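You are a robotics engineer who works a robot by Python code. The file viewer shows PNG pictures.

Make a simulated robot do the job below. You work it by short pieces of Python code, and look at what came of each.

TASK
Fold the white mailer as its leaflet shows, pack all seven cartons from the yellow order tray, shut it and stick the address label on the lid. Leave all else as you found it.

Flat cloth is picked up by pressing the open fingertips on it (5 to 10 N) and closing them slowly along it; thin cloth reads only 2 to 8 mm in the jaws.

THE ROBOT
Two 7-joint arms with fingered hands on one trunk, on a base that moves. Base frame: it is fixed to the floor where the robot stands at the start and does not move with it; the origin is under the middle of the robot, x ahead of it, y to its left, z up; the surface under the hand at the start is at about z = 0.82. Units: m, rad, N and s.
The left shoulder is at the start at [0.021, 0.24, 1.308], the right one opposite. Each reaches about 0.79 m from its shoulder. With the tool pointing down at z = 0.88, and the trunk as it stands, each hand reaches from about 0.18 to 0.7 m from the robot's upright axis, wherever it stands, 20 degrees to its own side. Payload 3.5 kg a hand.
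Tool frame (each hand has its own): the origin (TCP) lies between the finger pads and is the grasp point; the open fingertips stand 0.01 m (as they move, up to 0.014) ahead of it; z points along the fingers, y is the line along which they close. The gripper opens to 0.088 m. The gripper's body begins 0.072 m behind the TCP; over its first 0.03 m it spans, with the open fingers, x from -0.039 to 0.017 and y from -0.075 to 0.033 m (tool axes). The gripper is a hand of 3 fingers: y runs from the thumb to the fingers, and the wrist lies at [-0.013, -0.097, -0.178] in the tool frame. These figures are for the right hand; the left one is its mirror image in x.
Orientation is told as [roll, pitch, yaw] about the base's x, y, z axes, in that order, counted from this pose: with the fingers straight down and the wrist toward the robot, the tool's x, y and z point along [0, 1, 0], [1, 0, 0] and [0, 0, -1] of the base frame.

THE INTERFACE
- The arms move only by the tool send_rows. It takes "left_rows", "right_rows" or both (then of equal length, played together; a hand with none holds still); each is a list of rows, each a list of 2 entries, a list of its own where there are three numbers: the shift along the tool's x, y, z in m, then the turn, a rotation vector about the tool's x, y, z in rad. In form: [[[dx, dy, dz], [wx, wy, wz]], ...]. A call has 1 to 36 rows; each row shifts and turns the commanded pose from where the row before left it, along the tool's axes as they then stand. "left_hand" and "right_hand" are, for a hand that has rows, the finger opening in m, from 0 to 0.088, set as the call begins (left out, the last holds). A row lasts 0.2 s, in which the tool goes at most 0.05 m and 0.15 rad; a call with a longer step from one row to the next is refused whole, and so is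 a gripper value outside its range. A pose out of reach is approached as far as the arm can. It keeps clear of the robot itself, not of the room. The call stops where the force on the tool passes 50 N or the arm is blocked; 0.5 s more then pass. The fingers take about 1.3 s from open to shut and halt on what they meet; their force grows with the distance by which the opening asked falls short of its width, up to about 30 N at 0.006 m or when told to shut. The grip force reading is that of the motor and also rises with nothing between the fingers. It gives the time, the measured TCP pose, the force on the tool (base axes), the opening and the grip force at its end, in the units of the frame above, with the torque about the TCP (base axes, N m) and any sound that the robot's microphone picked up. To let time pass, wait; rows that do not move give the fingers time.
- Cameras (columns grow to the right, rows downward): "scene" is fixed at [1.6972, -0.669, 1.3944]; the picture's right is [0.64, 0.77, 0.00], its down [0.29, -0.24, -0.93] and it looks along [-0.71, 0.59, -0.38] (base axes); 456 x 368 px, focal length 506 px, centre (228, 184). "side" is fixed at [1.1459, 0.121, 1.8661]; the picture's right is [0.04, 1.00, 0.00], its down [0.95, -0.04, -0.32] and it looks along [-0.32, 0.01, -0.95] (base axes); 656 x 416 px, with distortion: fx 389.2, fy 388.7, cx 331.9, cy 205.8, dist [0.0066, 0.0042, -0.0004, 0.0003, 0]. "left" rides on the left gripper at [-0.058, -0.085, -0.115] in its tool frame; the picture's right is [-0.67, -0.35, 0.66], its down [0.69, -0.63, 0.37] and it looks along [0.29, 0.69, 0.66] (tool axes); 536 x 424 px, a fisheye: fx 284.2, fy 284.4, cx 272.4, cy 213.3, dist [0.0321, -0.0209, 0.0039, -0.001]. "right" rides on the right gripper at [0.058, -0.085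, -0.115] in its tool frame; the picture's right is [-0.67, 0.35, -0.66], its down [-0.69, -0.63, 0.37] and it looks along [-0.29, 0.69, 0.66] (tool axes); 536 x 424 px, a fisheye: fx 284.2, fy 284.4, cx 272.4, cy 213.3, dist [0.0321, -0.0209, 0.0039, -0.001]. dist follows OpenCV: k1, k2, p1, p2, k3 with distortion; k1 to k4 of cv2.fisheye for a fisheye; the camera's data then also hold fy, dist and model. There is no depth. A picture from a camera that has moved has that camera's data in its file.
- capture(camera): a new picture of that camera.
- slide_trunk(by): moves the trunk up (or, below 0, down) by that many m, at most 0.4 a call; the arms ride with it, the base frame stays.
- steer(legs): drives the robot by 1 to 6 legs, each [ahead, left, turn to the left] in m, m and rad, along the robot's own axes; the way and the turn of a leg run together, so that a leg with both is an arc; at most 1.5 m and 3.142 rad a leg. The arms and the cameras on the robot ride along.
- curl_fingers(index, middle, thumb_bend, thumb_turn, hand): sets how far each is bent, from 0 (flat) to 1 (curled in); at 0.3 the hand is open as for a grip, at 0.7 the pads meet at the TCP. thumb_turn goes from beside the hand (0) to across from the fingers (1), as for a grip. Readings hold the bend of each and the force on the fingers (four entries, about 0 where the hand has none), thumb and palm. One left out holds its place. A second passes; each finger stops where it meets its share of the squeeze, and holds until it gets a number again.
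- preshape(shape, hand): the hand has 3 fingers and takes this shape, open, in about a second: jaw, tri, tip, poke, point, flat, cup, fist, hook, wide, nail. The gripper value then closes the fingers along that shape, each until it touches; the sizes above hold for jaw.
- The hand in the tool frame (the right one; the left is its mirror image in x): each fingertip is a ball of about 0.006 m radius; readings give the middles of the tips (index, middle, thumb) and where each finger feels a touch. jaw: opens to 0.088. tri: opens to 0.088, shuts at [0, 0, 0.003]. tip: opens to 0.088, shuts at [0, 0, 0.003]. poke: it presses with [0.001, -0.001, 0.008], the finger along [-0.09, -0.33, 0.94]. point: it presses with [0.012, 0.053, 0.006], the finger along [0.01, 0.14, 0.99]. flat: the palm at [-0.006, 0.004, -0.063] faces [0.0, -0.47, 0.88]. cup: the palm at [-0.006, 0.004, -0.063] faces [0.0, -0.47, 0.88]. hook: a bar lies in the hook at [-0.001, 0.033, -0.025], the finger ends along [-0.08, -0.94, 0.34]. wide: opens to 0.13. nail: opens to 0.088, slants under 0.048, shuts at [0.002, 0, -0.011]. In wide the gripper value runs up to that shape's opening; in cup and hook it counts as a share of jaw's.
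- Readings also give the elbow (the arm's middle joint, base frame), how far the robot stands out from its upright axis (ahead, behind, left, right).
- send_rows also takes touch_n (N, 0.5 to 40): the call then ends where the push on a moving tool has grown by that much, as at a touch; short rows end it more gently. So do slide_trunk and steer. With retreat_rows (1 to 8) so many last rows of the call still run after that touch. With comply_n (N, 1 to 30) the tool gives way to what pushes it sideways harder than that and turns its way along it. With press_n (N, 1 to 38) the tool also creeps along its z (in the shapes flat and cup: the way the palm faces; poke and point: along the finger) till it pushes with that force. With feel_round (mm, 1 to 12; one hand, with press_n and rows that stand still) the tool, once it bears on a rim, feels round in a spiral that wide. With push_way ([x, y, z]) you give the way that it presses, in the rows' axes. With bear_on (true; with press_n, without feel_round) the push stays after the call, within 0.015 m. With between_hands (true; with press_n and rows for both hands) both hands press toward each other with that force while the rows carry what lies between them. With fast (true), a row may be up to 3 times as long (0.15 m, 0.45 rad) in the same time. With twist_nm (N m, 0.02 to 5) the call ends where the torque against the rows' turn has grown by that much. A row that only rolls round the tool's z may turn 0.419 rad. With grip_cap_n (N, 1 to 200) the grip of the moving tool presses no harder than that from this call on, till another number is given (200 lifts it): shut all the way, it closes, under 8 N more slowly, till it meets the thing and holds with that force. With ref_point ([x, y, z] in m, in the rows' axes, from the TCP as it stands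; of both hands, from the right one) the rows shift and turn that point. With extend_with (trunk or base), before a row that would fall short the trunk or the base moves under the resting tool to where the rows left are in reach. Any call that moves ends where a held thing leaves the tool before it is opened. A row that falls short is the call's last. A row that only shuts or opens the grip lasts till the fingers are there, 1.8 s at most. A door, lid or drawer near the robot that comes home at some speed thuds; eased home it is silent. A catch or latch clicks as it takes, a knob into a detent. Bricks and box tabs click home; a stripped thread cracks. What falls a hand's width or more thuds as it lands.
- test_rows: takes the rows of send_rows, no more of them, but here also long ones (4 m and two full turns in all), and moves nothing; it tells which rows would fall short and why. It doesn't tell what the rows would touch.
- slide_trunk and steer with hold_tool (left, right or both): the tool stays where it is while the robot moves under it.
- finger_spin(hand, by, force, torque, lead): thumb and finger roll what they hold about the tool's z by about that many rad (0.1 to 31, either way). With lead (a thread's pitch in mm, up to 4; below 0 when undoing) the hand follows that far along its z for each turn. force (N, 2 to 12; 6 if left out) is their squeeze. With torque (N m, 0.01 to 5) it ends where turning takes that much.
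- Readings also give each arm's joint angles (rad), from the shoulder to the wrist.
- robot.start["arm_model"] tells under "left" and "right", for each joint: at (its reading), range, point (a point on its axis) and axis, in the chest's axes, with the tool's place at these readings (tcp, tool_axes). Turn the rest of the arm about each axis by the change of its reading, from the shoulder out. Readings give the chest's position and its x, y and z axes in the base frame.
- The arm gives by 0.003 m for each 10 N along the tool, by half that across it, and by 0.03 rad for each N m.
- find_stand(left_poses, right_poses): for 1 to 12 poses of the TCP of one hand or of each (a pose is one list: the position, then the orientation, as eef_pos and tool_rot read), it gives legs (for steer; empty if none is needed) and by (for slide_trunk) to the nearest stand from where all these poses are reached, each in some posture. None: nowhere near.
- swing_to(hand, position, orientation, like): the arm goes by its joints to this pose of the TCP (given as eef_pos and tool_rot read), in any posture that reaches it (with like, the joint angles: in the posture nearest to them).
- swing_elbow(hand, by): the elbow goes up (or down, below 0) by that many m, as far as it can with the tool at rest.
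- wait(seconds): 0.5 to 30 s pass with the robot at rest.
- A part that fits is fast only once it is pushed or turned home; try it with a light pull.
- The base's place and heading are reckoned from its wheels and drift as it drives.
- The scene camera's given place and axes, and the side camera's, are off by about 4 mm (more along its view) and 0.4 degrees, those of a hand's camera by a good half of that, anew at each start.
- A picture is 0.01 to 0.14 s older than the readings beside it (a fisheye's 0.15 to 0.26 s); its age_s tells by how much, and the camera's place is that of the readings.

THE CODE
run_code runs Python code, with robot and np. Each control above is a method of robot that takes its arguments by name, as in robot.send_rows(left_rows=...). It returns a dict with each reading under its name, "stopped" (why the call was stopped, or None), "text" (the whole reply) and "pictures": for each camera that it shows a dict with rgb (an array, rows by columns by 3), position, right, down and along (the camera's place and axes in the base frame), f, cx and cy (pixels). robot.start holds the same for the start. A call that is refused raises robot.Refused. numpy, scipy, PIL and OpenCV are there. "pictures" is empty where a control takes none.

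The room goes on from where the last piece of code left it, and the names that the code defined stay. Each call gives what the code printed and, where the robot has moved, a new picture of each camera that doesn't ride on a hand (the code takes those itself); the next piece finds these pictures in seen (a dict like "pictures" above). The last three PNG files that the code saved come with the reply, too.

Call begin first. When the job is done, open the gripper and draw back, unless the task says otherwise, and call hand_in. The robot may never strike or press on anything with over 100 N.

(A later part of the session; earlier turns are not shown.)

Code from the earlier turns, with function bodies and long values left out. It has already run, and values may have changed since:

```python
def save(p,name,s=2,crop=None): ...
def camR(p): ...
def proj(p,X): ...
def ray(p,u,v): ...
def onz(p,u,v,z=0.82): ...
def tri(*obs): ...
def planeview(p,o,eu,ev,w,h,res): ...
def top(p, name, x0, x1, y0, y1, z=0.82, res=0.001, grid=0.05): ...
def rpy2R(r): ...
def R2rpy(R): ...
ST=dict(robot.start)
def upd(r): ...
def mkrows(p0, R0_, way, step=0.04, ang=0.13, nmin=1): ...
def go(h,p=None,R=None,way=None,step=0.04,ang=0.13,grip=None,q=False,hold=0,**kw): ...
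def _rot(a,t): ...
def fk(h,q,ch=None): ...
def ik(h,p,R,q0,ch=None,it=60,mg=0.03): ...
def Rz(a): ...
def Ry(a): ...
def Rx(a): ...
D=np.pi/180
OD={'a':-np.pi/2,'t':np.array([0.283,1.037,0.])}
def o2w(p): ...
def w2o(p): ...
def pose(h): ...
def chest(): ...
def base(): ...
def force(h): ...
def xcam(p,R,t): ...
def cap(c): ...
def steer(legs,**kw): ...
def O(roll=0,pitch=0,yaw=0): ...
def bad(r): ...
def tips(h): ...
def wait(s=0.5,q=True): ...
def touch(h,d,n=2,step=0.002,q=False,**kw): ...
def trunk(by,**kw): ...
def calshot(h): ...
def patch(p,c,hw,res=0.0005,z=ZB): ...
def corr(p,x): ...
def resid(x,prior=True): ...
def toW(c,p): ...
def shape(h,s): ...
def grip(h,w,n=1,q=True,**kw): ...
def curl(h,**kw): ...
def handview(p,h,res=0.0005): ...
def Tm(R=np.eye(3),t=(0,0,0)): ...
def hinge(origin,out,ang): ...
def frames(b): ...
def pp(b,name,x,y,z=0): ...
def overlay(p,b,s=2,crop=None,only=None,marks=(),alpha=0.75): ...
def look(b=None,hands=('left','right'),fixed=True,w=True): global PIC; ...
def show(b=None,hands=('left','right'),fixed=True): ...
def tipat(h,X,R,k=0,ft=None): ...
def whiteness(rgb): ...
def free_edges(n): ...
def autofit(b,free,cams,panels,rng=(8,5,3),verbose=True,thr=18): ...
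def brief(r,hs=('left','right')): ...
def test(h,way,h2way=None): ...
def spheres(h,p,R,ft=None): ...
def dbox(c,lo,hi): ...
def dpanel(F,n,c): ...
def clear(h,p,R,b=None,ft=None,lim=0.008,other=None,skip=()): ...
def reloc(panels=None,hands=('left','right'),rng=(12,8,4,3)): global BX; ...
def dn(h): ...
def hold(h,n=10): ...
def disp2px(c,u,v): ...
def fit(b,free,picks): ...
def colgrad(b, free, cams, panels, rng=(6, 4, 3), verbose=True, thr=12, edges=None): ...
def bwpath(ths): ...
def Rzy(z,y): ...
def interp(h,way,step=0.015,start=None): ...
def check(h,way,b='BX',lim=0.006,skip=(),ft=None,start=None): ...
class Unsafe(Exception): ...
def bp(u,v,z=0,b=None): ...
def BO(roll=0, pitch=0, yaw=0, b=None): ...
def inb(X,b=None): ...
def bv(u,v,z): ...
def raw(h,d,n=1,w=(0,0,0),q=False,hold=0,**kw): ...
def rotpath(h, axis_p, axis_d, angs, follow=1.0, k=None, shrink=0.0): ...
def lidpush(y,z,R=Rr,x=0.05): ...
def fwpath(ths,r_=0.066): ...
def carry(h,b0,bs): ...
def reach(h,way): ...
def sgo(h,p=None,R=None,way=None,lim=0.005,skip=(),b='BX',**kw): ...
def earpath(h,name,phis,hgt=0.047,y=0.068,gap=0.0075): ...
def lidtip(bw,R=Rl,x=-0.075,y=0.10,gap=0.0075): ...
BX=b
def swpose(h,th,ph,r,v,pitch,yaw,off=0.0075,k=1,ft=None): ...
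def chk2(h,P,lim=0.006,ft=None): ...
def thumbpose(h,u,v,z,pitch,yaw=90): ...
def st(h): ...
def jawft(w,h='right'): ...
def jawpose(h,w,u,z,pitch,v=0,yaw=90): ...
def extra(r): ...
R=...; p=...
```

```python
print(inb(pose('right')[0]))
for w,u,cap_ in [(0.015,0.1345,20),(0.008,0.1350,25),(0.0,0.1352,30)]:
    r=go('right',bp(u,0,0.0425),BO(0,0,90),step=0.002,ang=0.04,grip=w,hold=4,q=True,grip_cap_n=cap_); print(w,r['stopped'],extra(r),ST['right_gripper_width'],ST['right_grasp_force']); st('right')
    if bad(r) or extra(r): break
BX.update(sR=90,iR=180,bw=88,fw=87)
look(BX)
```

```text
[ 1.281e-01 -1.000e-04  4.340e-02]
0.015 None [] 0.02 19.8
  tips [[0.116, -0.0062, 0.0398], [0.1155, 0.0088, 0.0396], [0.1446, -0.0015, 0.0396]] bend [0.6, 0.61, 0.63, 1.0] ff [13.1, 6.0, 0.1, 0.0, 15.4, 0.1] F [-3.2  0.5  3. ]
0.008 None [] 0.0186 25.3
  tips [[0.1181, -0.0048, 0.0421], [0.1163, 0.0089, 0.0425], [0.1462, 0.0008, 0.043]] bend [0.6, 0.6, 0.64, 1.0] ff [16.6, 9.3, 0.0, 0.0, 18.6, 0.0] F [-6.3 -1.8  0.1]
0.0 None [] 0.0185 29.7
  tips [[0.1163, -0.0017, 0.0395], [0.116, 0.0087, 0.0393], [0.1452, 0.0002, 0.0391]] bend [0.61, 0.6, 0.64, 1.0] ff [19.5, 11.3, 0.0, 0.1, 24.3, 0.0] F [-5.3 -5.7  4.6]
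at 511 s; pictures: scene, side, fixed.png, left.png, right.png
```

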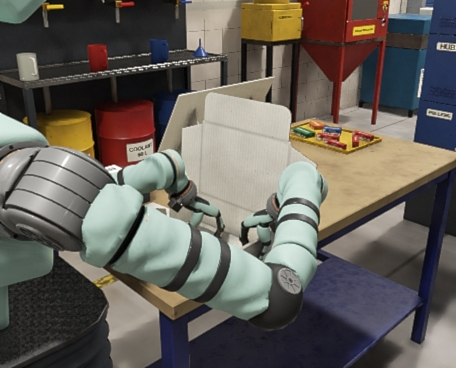

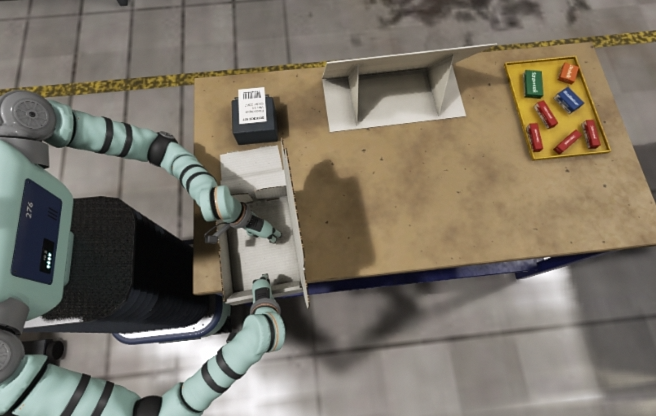

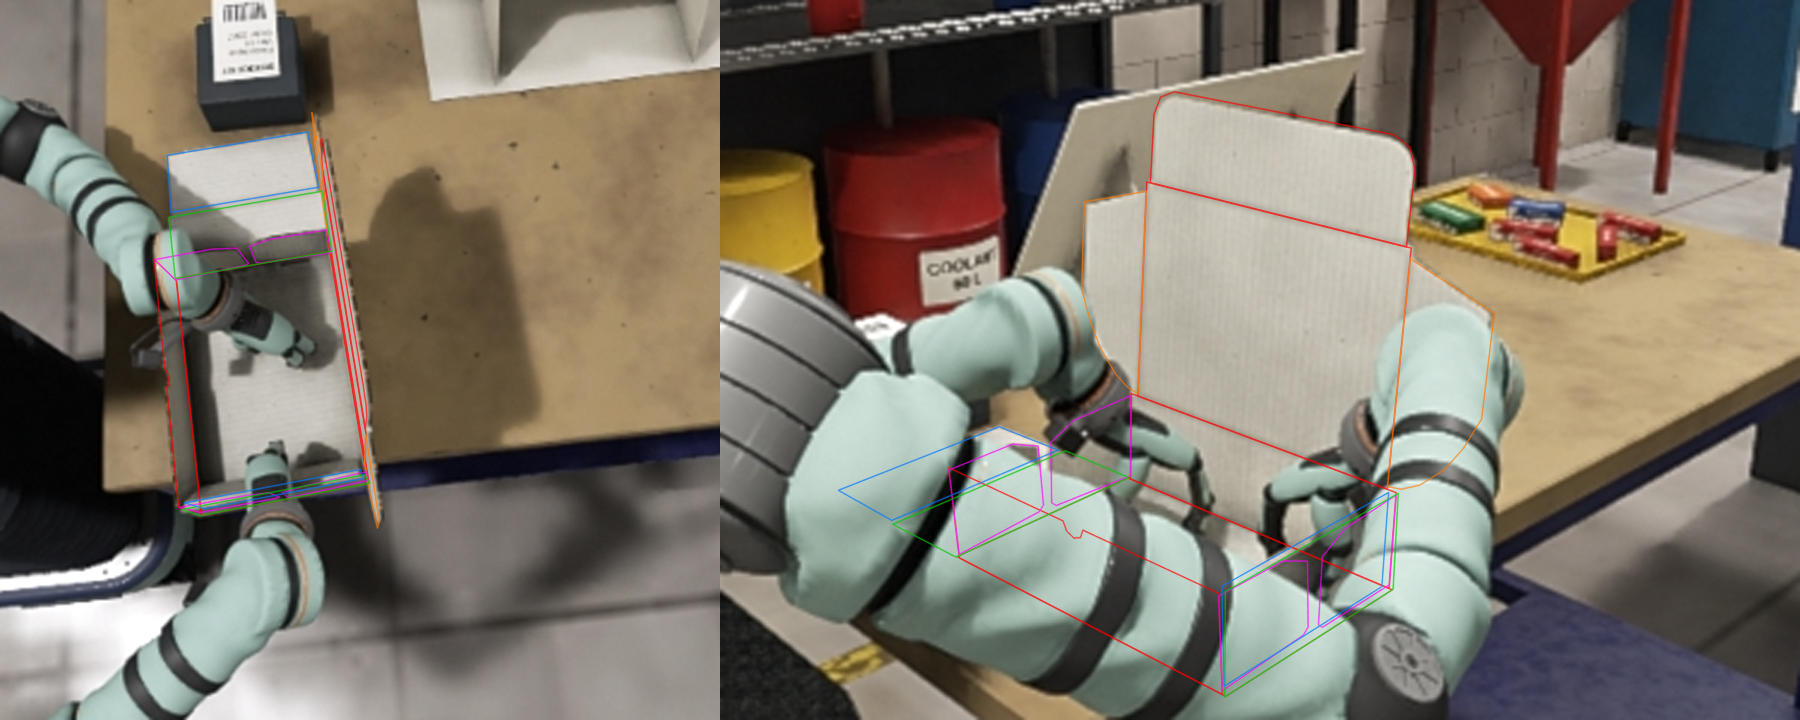

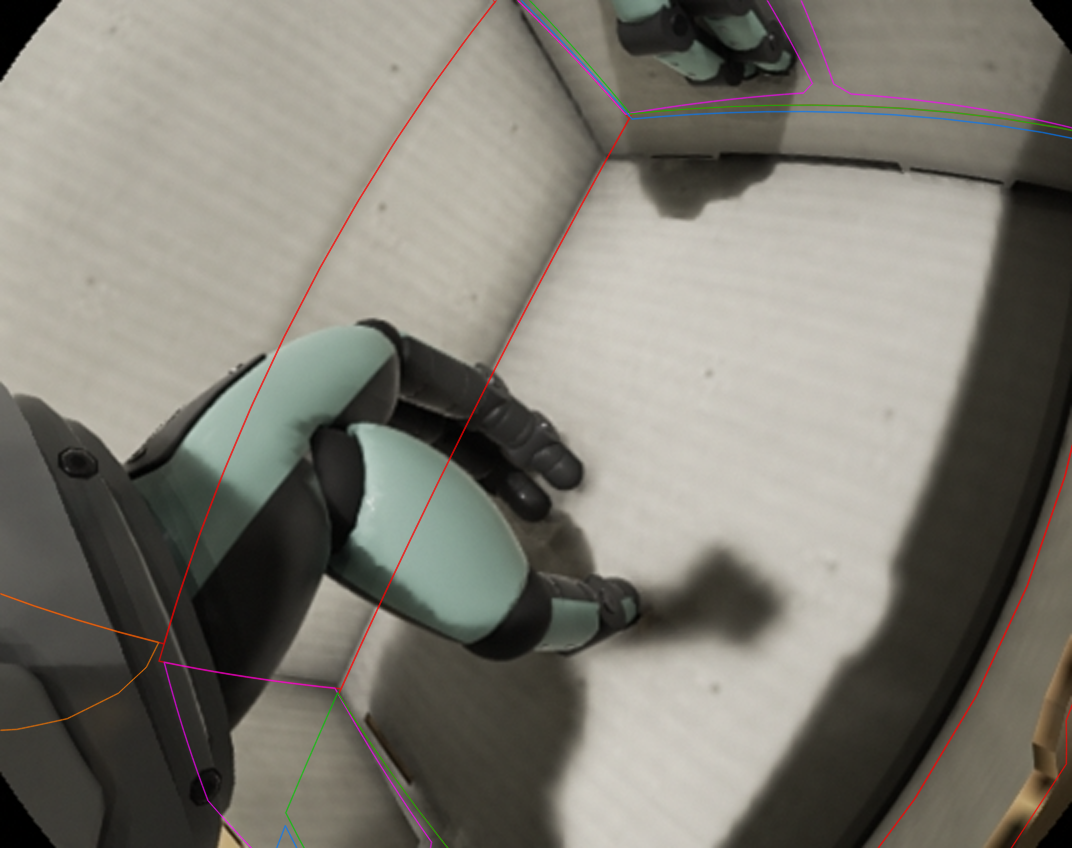

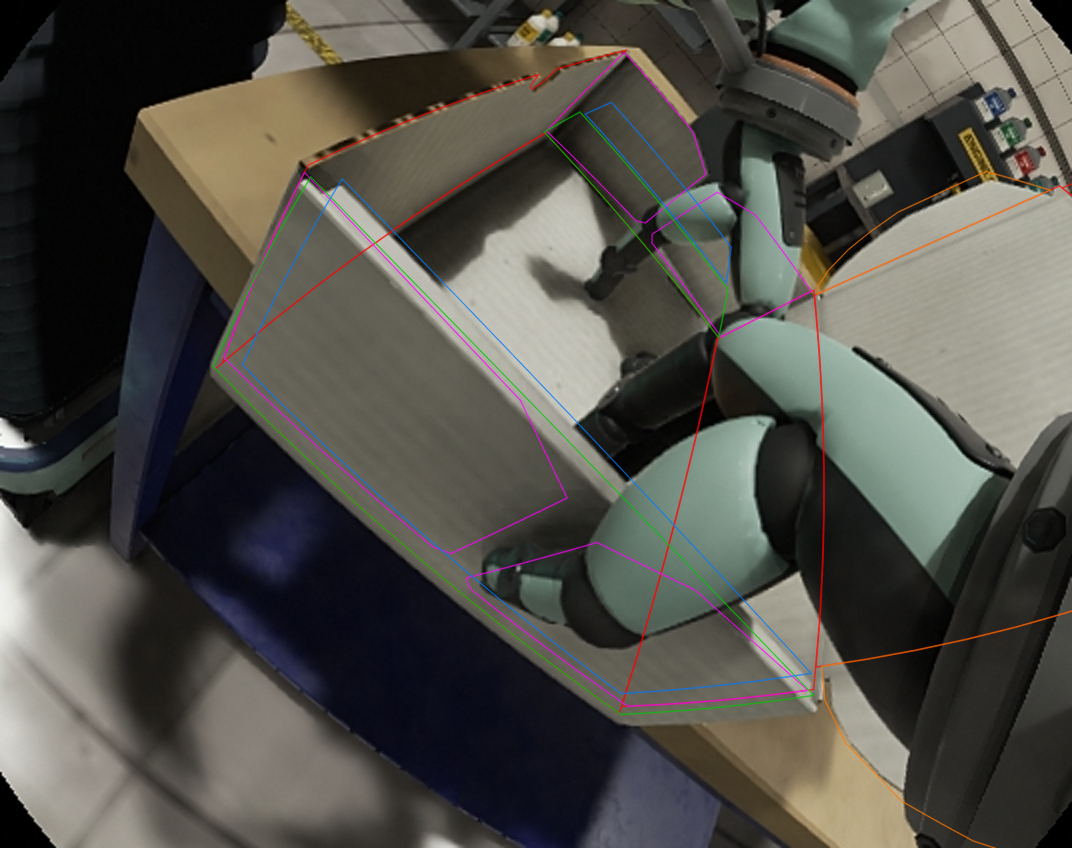

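```python
save(PIC['left'],'a.png',6,(240,0,536,130))
save(PIC['right'],'b.png',7,(95,60,260,210))
save(PIC['side'],'c.png',8,(210,265,320,320))
print(wait(0.5)['text'])
```

```text
time_s: 511.1
left_eef_pos: [0.9195, -0.0808, 0.8336]
left_tool_rot: [-0.007, 0.057, 1.219]
left_ft_force: [1.0, 2.6, 18.9]
left_mean force: [0.43, 1.81, 16.97]
left_still pressing with: 16
left_torque: [0.34, -0.34, 0.02]
left_gripper_width: 0.0281
left_grasp_force: 0.0
left_shape: jaw
left_bend: [0.56, 0.57, 0.58, 1.0]
left_finger forces: [18.0, 0.0, 0.1, 0.0, 0.0, 0.1]
left_fingertips: [[-0.0049, 0.0215, 0.0034], [0.0092, 0.0211, 0.0024], [-0.0003, -0.0219, 0.0025]]
left_touch: [[-0.0082, 0.0229, 0.0103], -, -]
left_joint angles: [0.735, 0.248, -0.606, 1.728, 0.857, -1.806, 1.096]
left_elbow: [0.6688, -0.3295, 0.9202]
right_eef_pos: [1.077, -0.0816, 0.8622]
right_tool_rot: [-0.002, -0.005, -3.061]
right_ft_force: [-3.8, -3.9, 5.2]
right_mean force: [-4.23, -4.81, 4.47]
right_torque: [-0.01, 0.24, 0.16]
right_gripper_width: 0.0185
right_grasp_force: 30.4
right_shape: jaw
right_bend: [0.61, 0.6, 0.64, 1.0]
right_finger forces: [19.3, 11.2, 0.0, 0.0, 24.1, 0.0]
right_fingertips: [[0.0009, 0.0176, 0.0025], [-0.0095, 0.0179, 0.0027], [-0.001, -0.0113, 0.0027]]
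right_touch: [[0.0011, 0.0144, 0.0027], [-0.011, 0.0152, 0.006], [-0.0005, -0.0072, 0.0013]]
right_joint angles: [0.852, 0.651, -0.506, 1.485, 2.009, -1.772, -0.461]
right_elbow: [1.3137, -0.3052, 0.9925]
trunk travel left (down, up): [-0.231, 0.223]
robot x, y, heading: [0.94, -0.5872, 1.565]
stands out: [0.58, 0.254, 0.335, 0.453]
chest position: [0.9389, -0.5733, 1.1544]
chest axes: [[0.0027, 0.9912, -0.1322], [-1.0, 0.0027, -0.0002], [0.0002, 0.1322, 0.9912]]
at 511 s; pictures: scene, side, a.png, b.png, c.png
```

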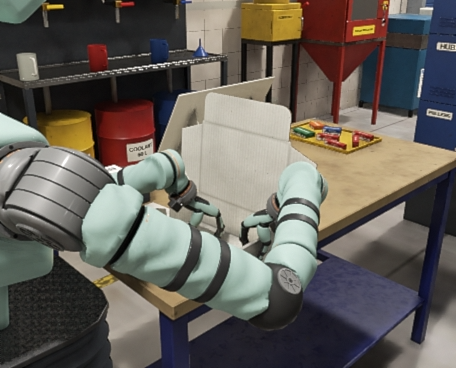

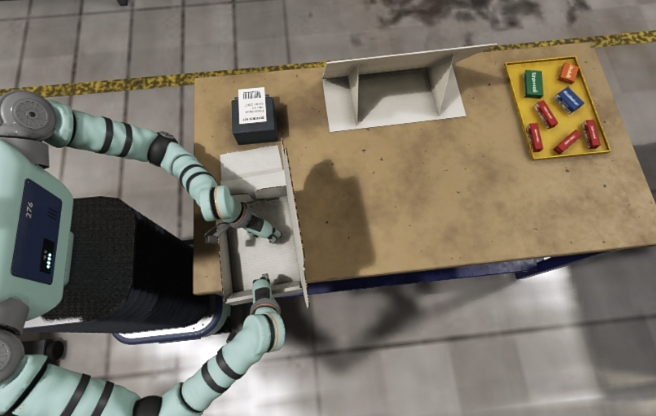

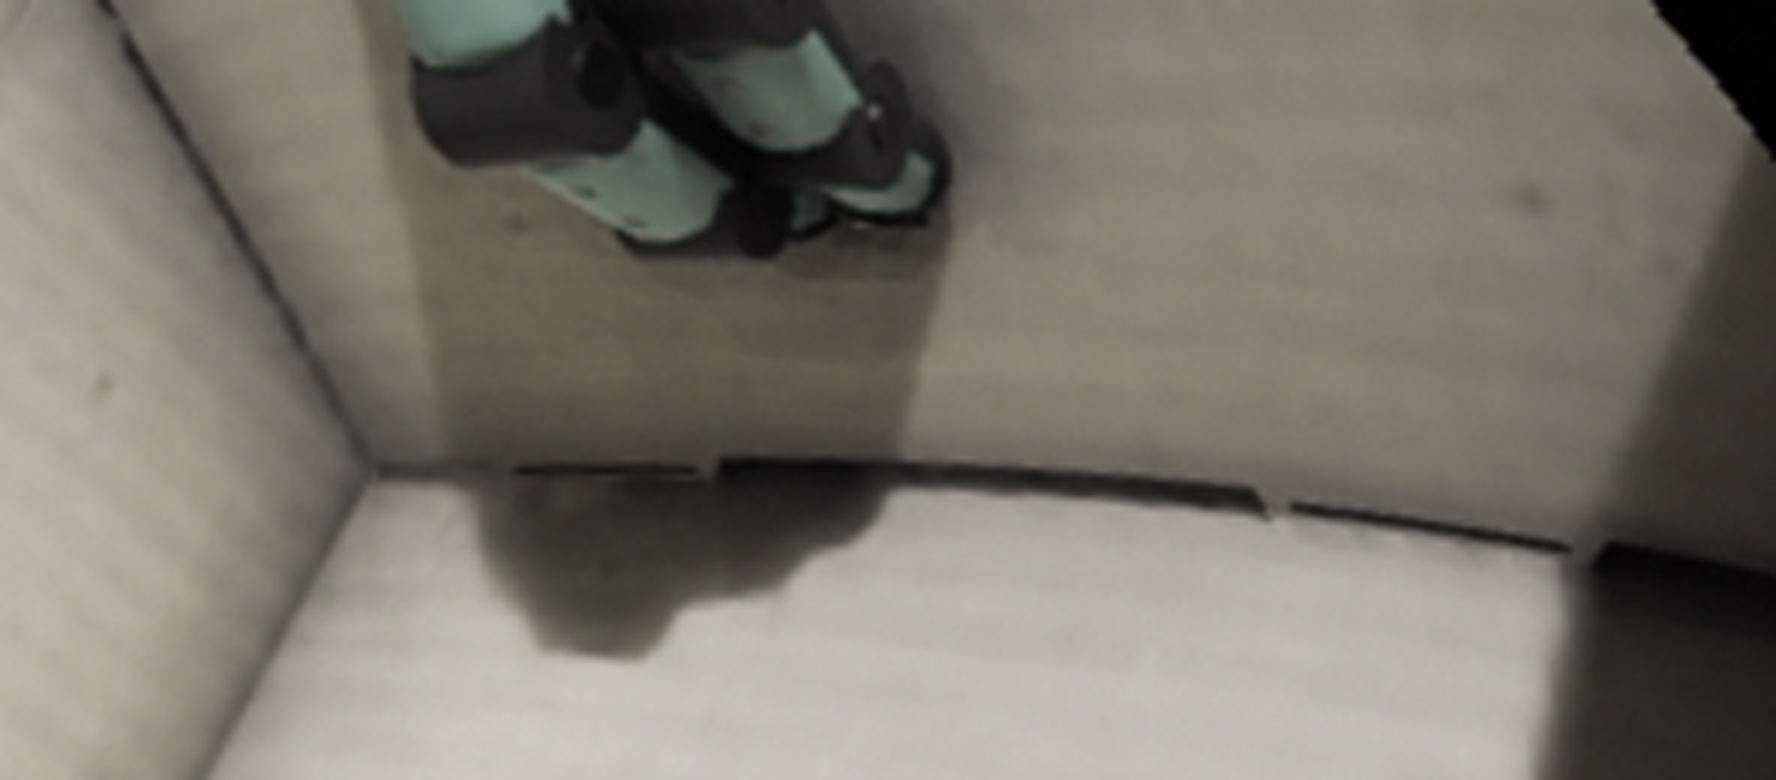

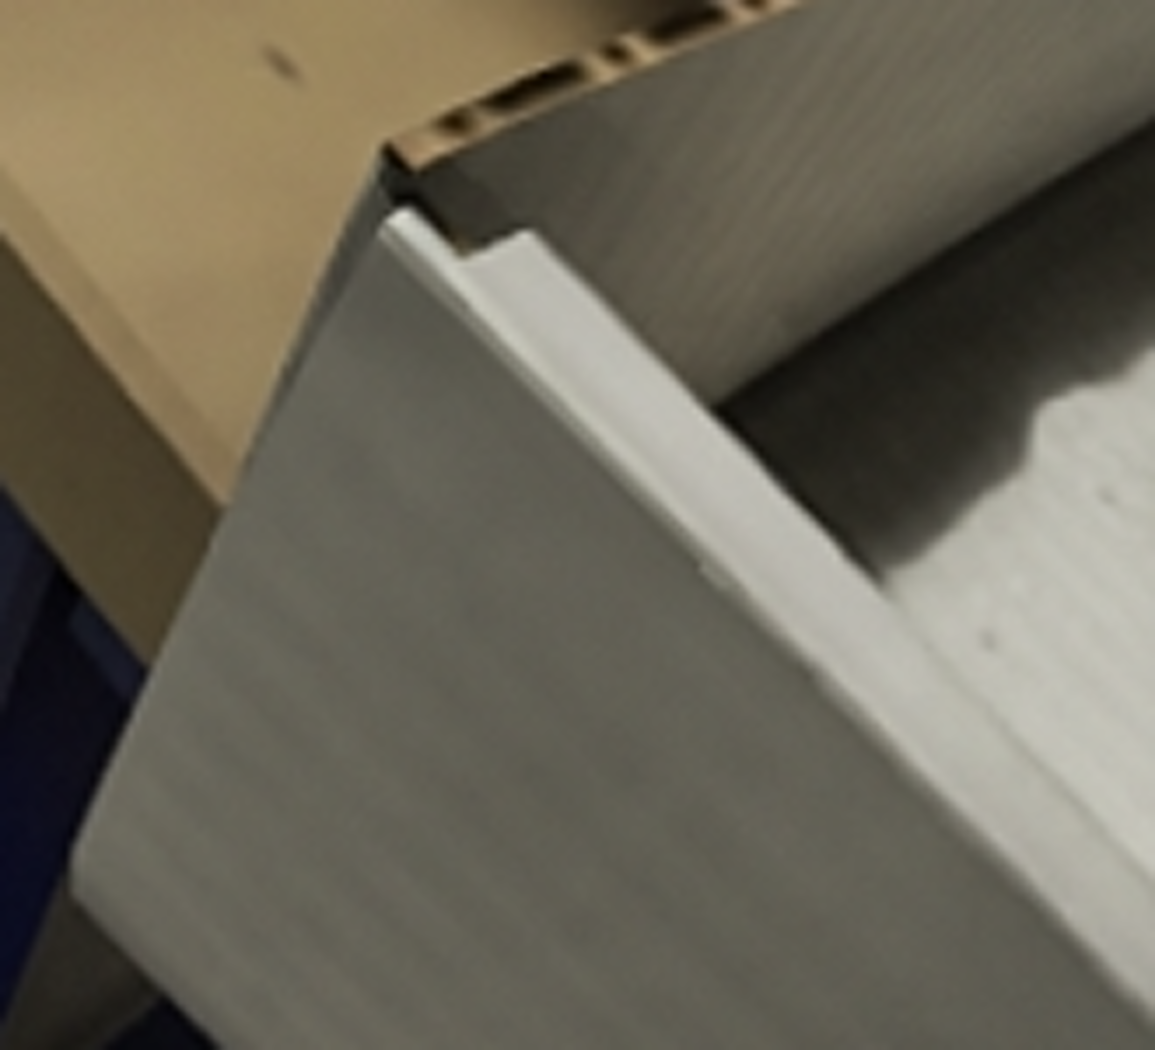

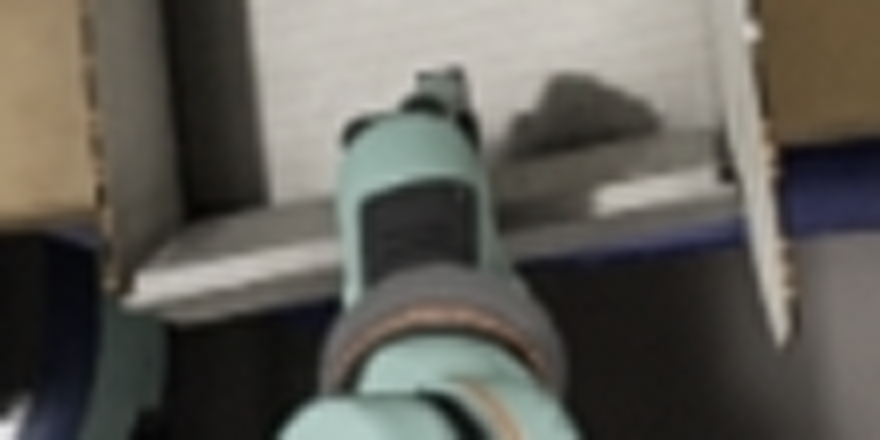

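```python
def FB(h,t=0.6):
    r=wait(t); return np.round(Rz(-BX['yaw']*D)@Rz(OD['a'])@np.array(r[h+'_mean force']),1)
print(FB('right'),FB('left'))
for d in [(-0.0015,-0.001,0.001),(-0.001,0,0)]:
    r=raw('right',bv(*d),n=2,q=True,hold=2); print(extra(r),ST['right_gripper_width'],FB('right')); st('right')
look(BX,fixed=False)
save(PIC['left'],'a.png',6,(240,0,536,130))
```

```text
[-4.6 -4.5  4.6] [ 2.6  0.8 15. ]
[] 0.0185 [-2.6 -1.9  2.6]
  tips [[0.1182, -0.0014, 0.0413], [0.1176, 0.0102, 0.0411], [0.1455, 0.0006, 0.0415]] bend [0.61, 0.61, 0.64, 1.0] ff [18.4, 10.1, 0.0, 0.0, 24.7, 0.0] F [-2.4 -1.8  2.4]
[] 0.0178 [-1.3 -1.7  2.4]
  tips [[0.1186, -0.0021, 0.0411], [0.118, 0.0101, 0.0412], [0.1453, 0.0009, 0.0411]] bend [0.62, 0.61, 0.64, 1.0] ff [17.1, 10.0, 0.0, 0.1, 25.6, 0.0] F [-1.6 -2.2  2.1]
at 516 s; pictures: scene, side, left.png, right.png, a.png
```

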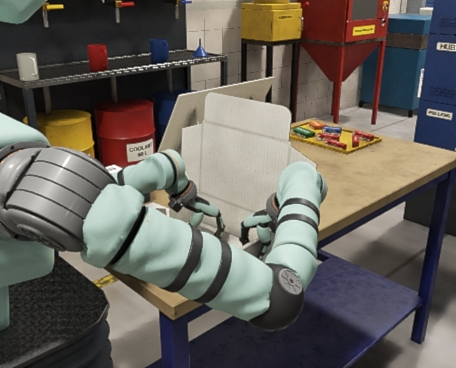

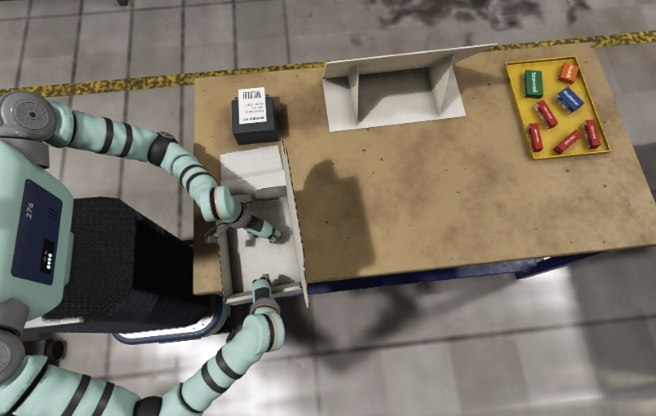

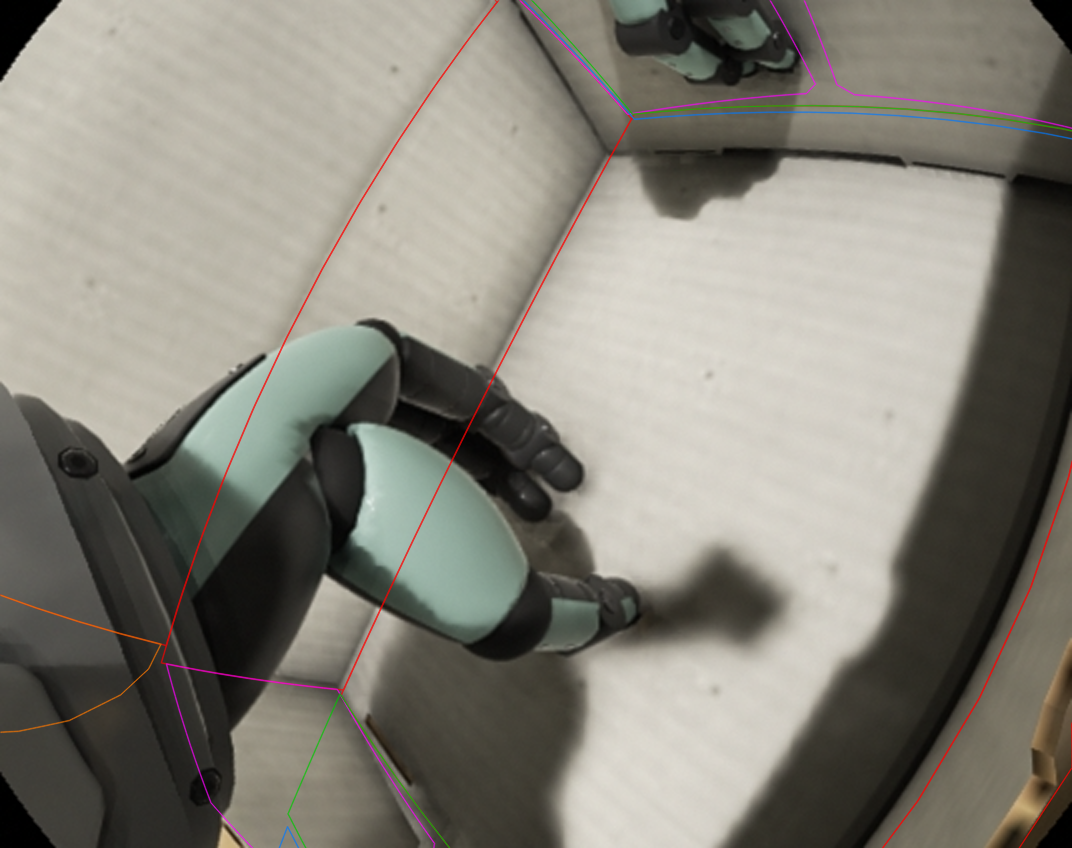

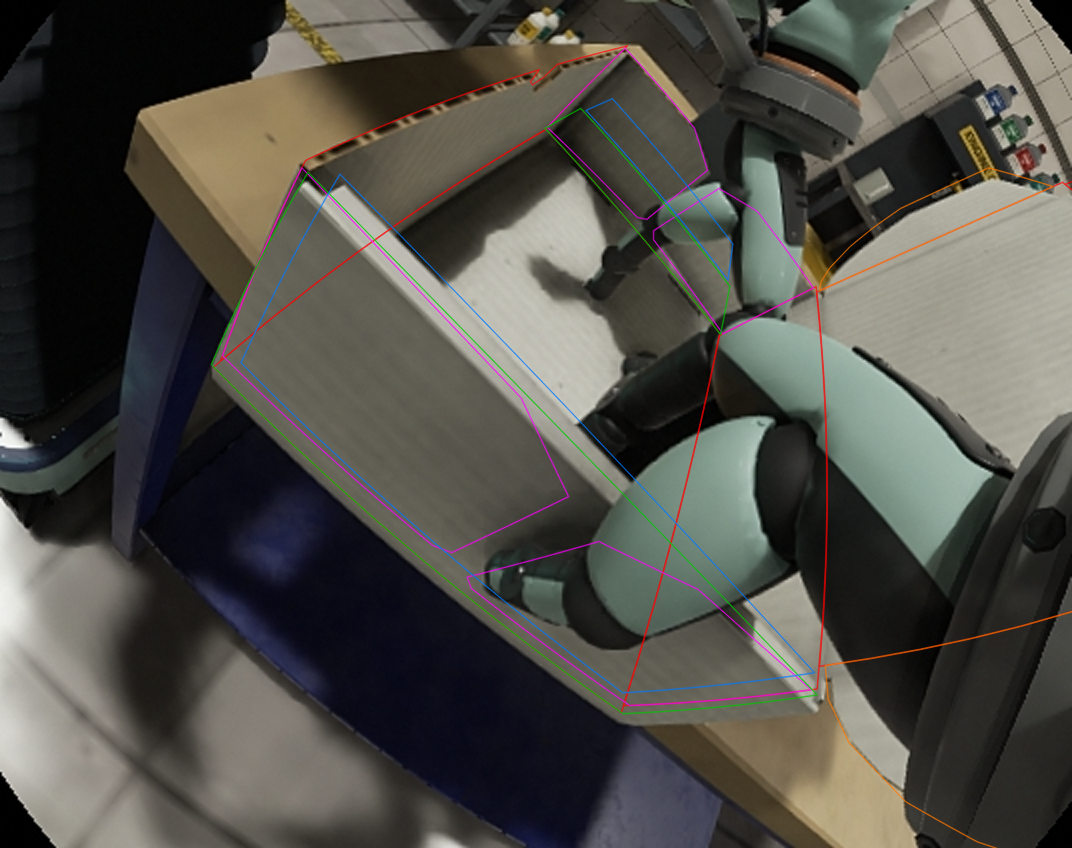

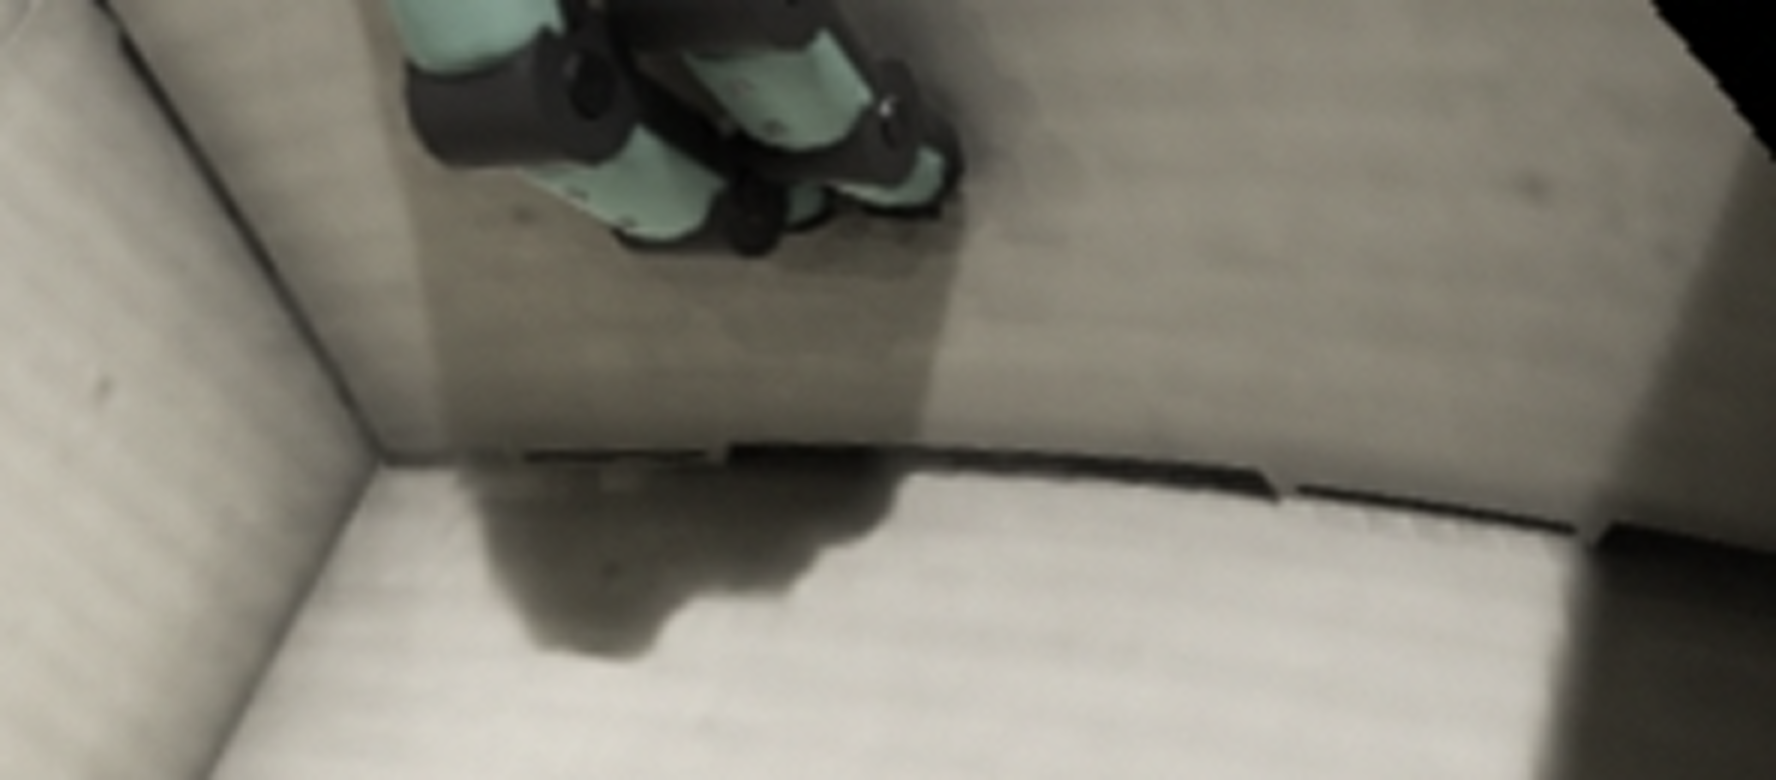

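```python
for d in [(-0.0015,-0.0005,0.0005),(-0.0015,0,0),(-0.0015,0,0)]:
    r=raw('right',bv(*d),n=2,q=True,hold=2); e=extra(r); f=FB('right',1.0); print(e,ST['right_gripper_width'],f); st('right')
    if e or f[0]>6: break
look(BX,fixed=False)
save(PIC['left'],'a.png',6,(240,0,536,130))
```

```text
[] 0.0169 [3.7 2.6 0.8]
  tips [[0.1195, -0.0077, 0.0405], [0.1193, 0.0092, 0.0416], [0.1438, -0.0001, 0.0423]] bend [0.64, 0.64, 0.64, 1.0] ff [15.1, 7.2, 0.0, 0.1, 26.1, 0.1] F [4.2 2.4 0.1]
[] 0.0169 [6.9 1.4 0.9]
  tips [[0.1209, -0.0071, 0.0402], [0.1195, 0.0085, 0.0411], [0.1432, -0.002, 0.0415]] bend [0.66, 0.65, 0.64, 1.0] ff [13.4, 5.9, 0.0, 0.0, 25.3, 0.0] F [7.1 1.6 0.8]
at 522 s; pictures: scene, side, left.png, right.png, a.png
```

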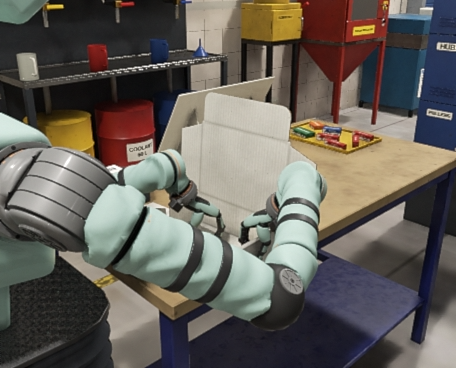

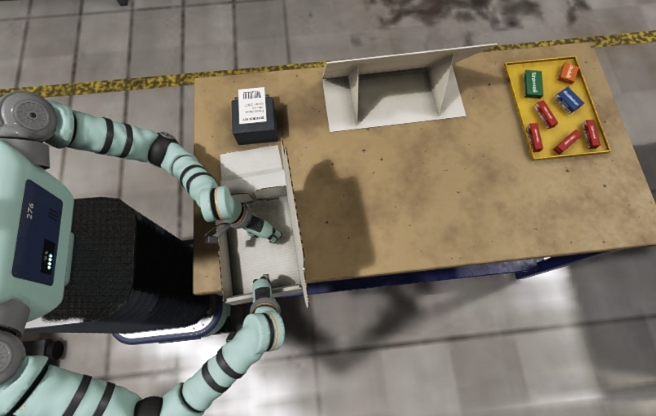

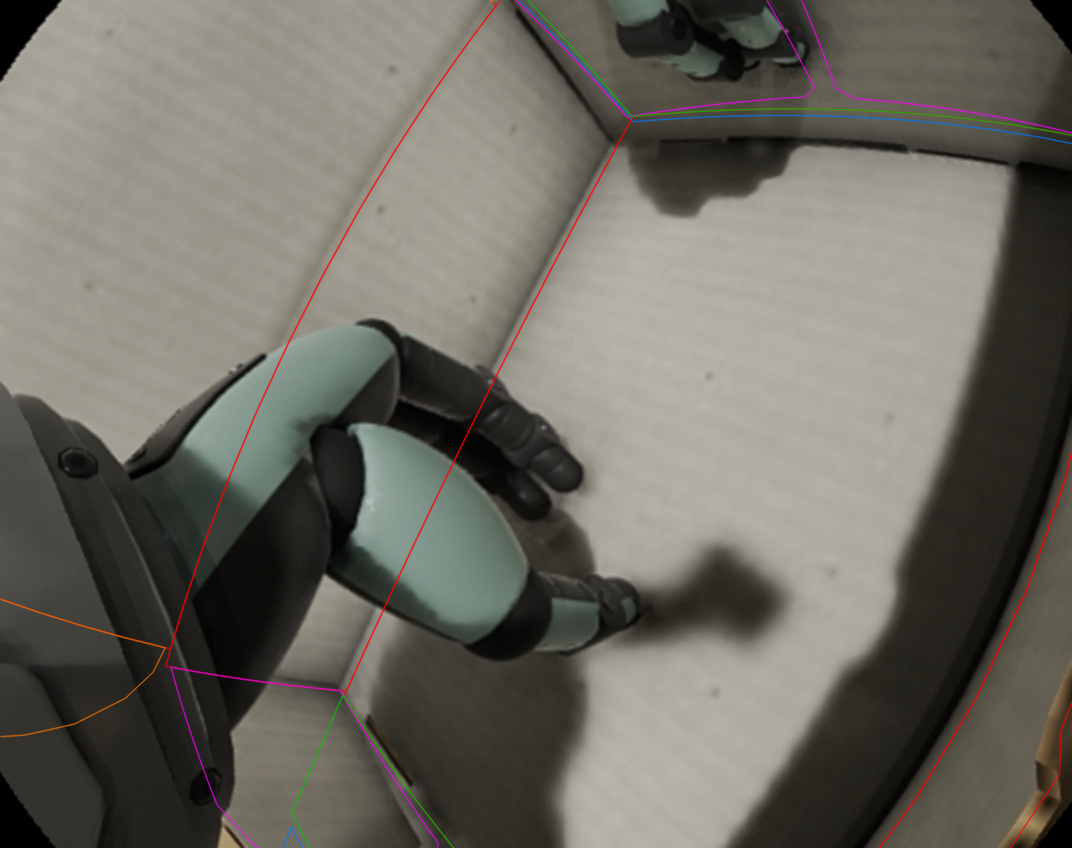

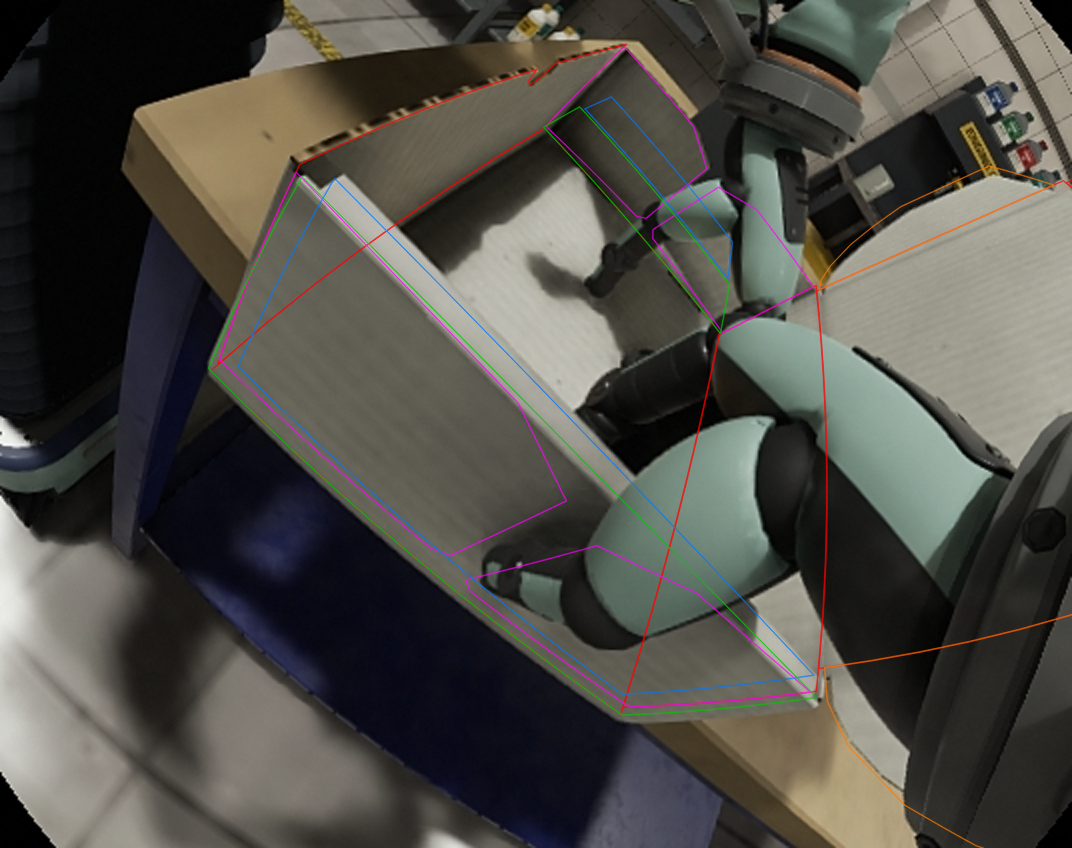

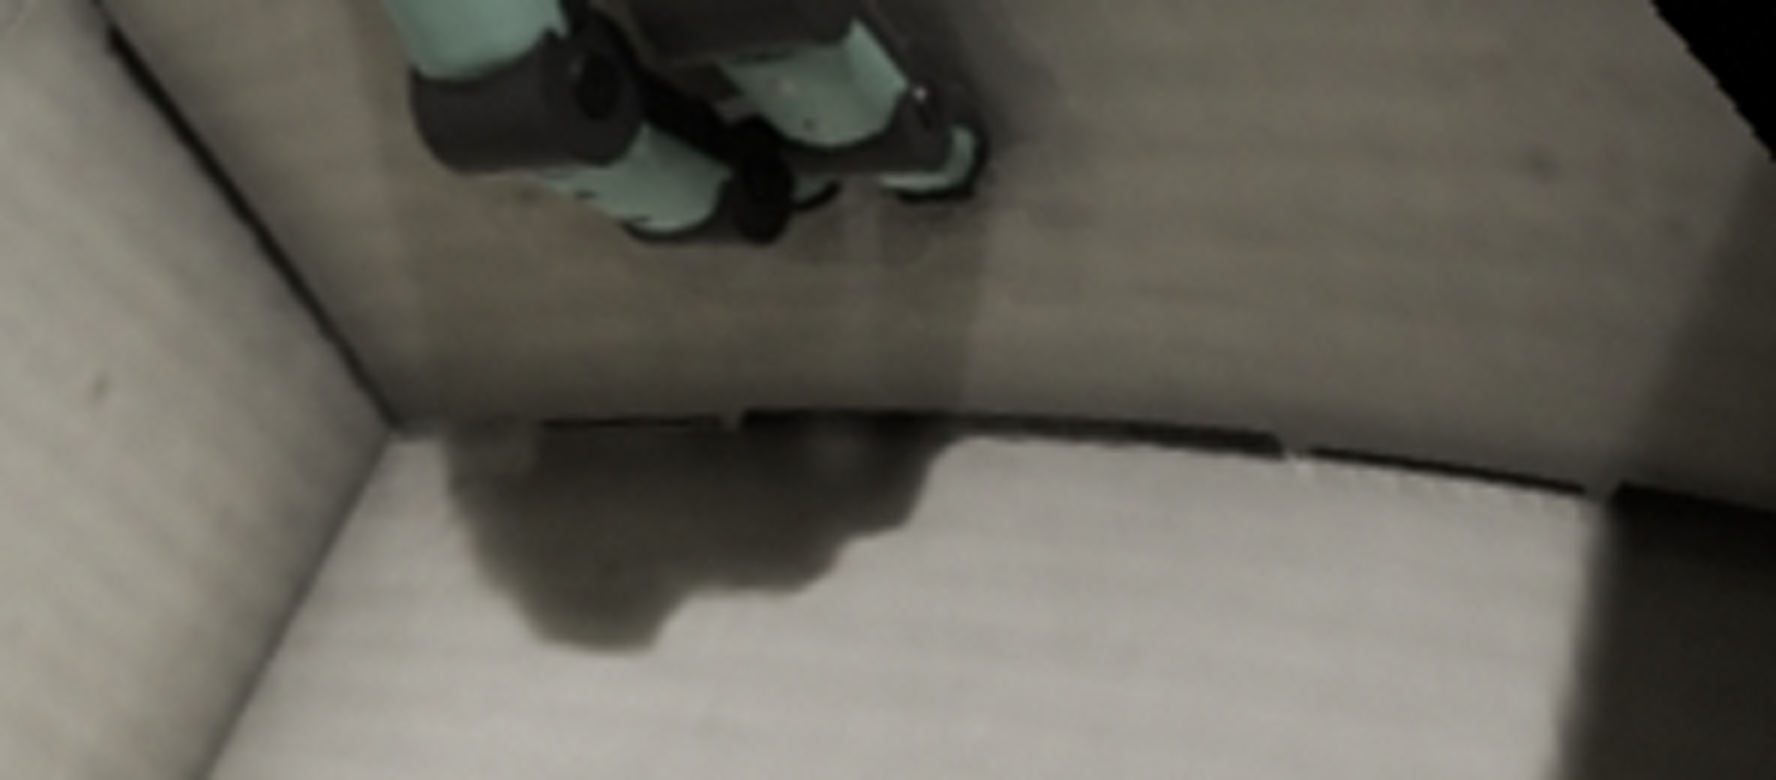

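```python
r=raw('right',bv(0.001,0,0),n=1,q=True,hold=6,right_hand=0.0,grip_cap_n=200); print(extra(r),ST['right_gripper_width'],FB('right')); st('right')
for i in range(3):
    r=wait(2); print(extra(r),ST['right_gripper_width'],ST['right_grasp_force']); st('right')
look(BX,fixed=False)
save(PIC['left'],'a.png',6,(240,0,536,130))
```

```text
[] 0.0169 [6.2 1.2 0.6]
  tips [[0.1216, -0.0072, 0.0401], [0.1213, 0.009, 0.0414], [0.1442, -0.001, 0.0414]] bend [0.66, 0.66, 0.64, 1.0] ff [13.0, 5.3, 0.0, 0.0, 24.3, 0.0] F [ 6.3 -0.   1.8]
[] 0.0162 30.1
  tips [[0.1217, -0.0071, 0.0402], [0.1209, 0.0077, 0.0415], [0.1435, -0.0016, 0.0415]] bend [0.66, 0.65, 0.64, 1.0] ff [12.7, 5.8, 0.0, 0.0, 24.6, 0.0] F [5.5 2.2 0.2]
[] 0.0156 29.7
  tips [[0.1222, -0.0048, 0.0408], [0.1211, 0.0083, 0.0412], [0.1437, -0.0009, 0.0412]] bend [0.66, 0.66, 0.64, 1.0] ff [12.8, 6.1, 0.1, 0.0, 24.9, 0.0] F [6.4 0.5 0.9]
[] 0.0156 29.8
  tips [[0.1222, -0.0048, 0.0408], [0.1211, 0.0083, 0.0412], [0.1437, -0.0009, 0.0412]] bend [0.66, 0.66, 0.64, 1.0] ff [12.7, 5.6, 0.0, 0.0, 24.7, 0.0] F [7.4 0.6 1.3]
at 531 s; pictures: scene, side, left.png, right.png, a.png
```

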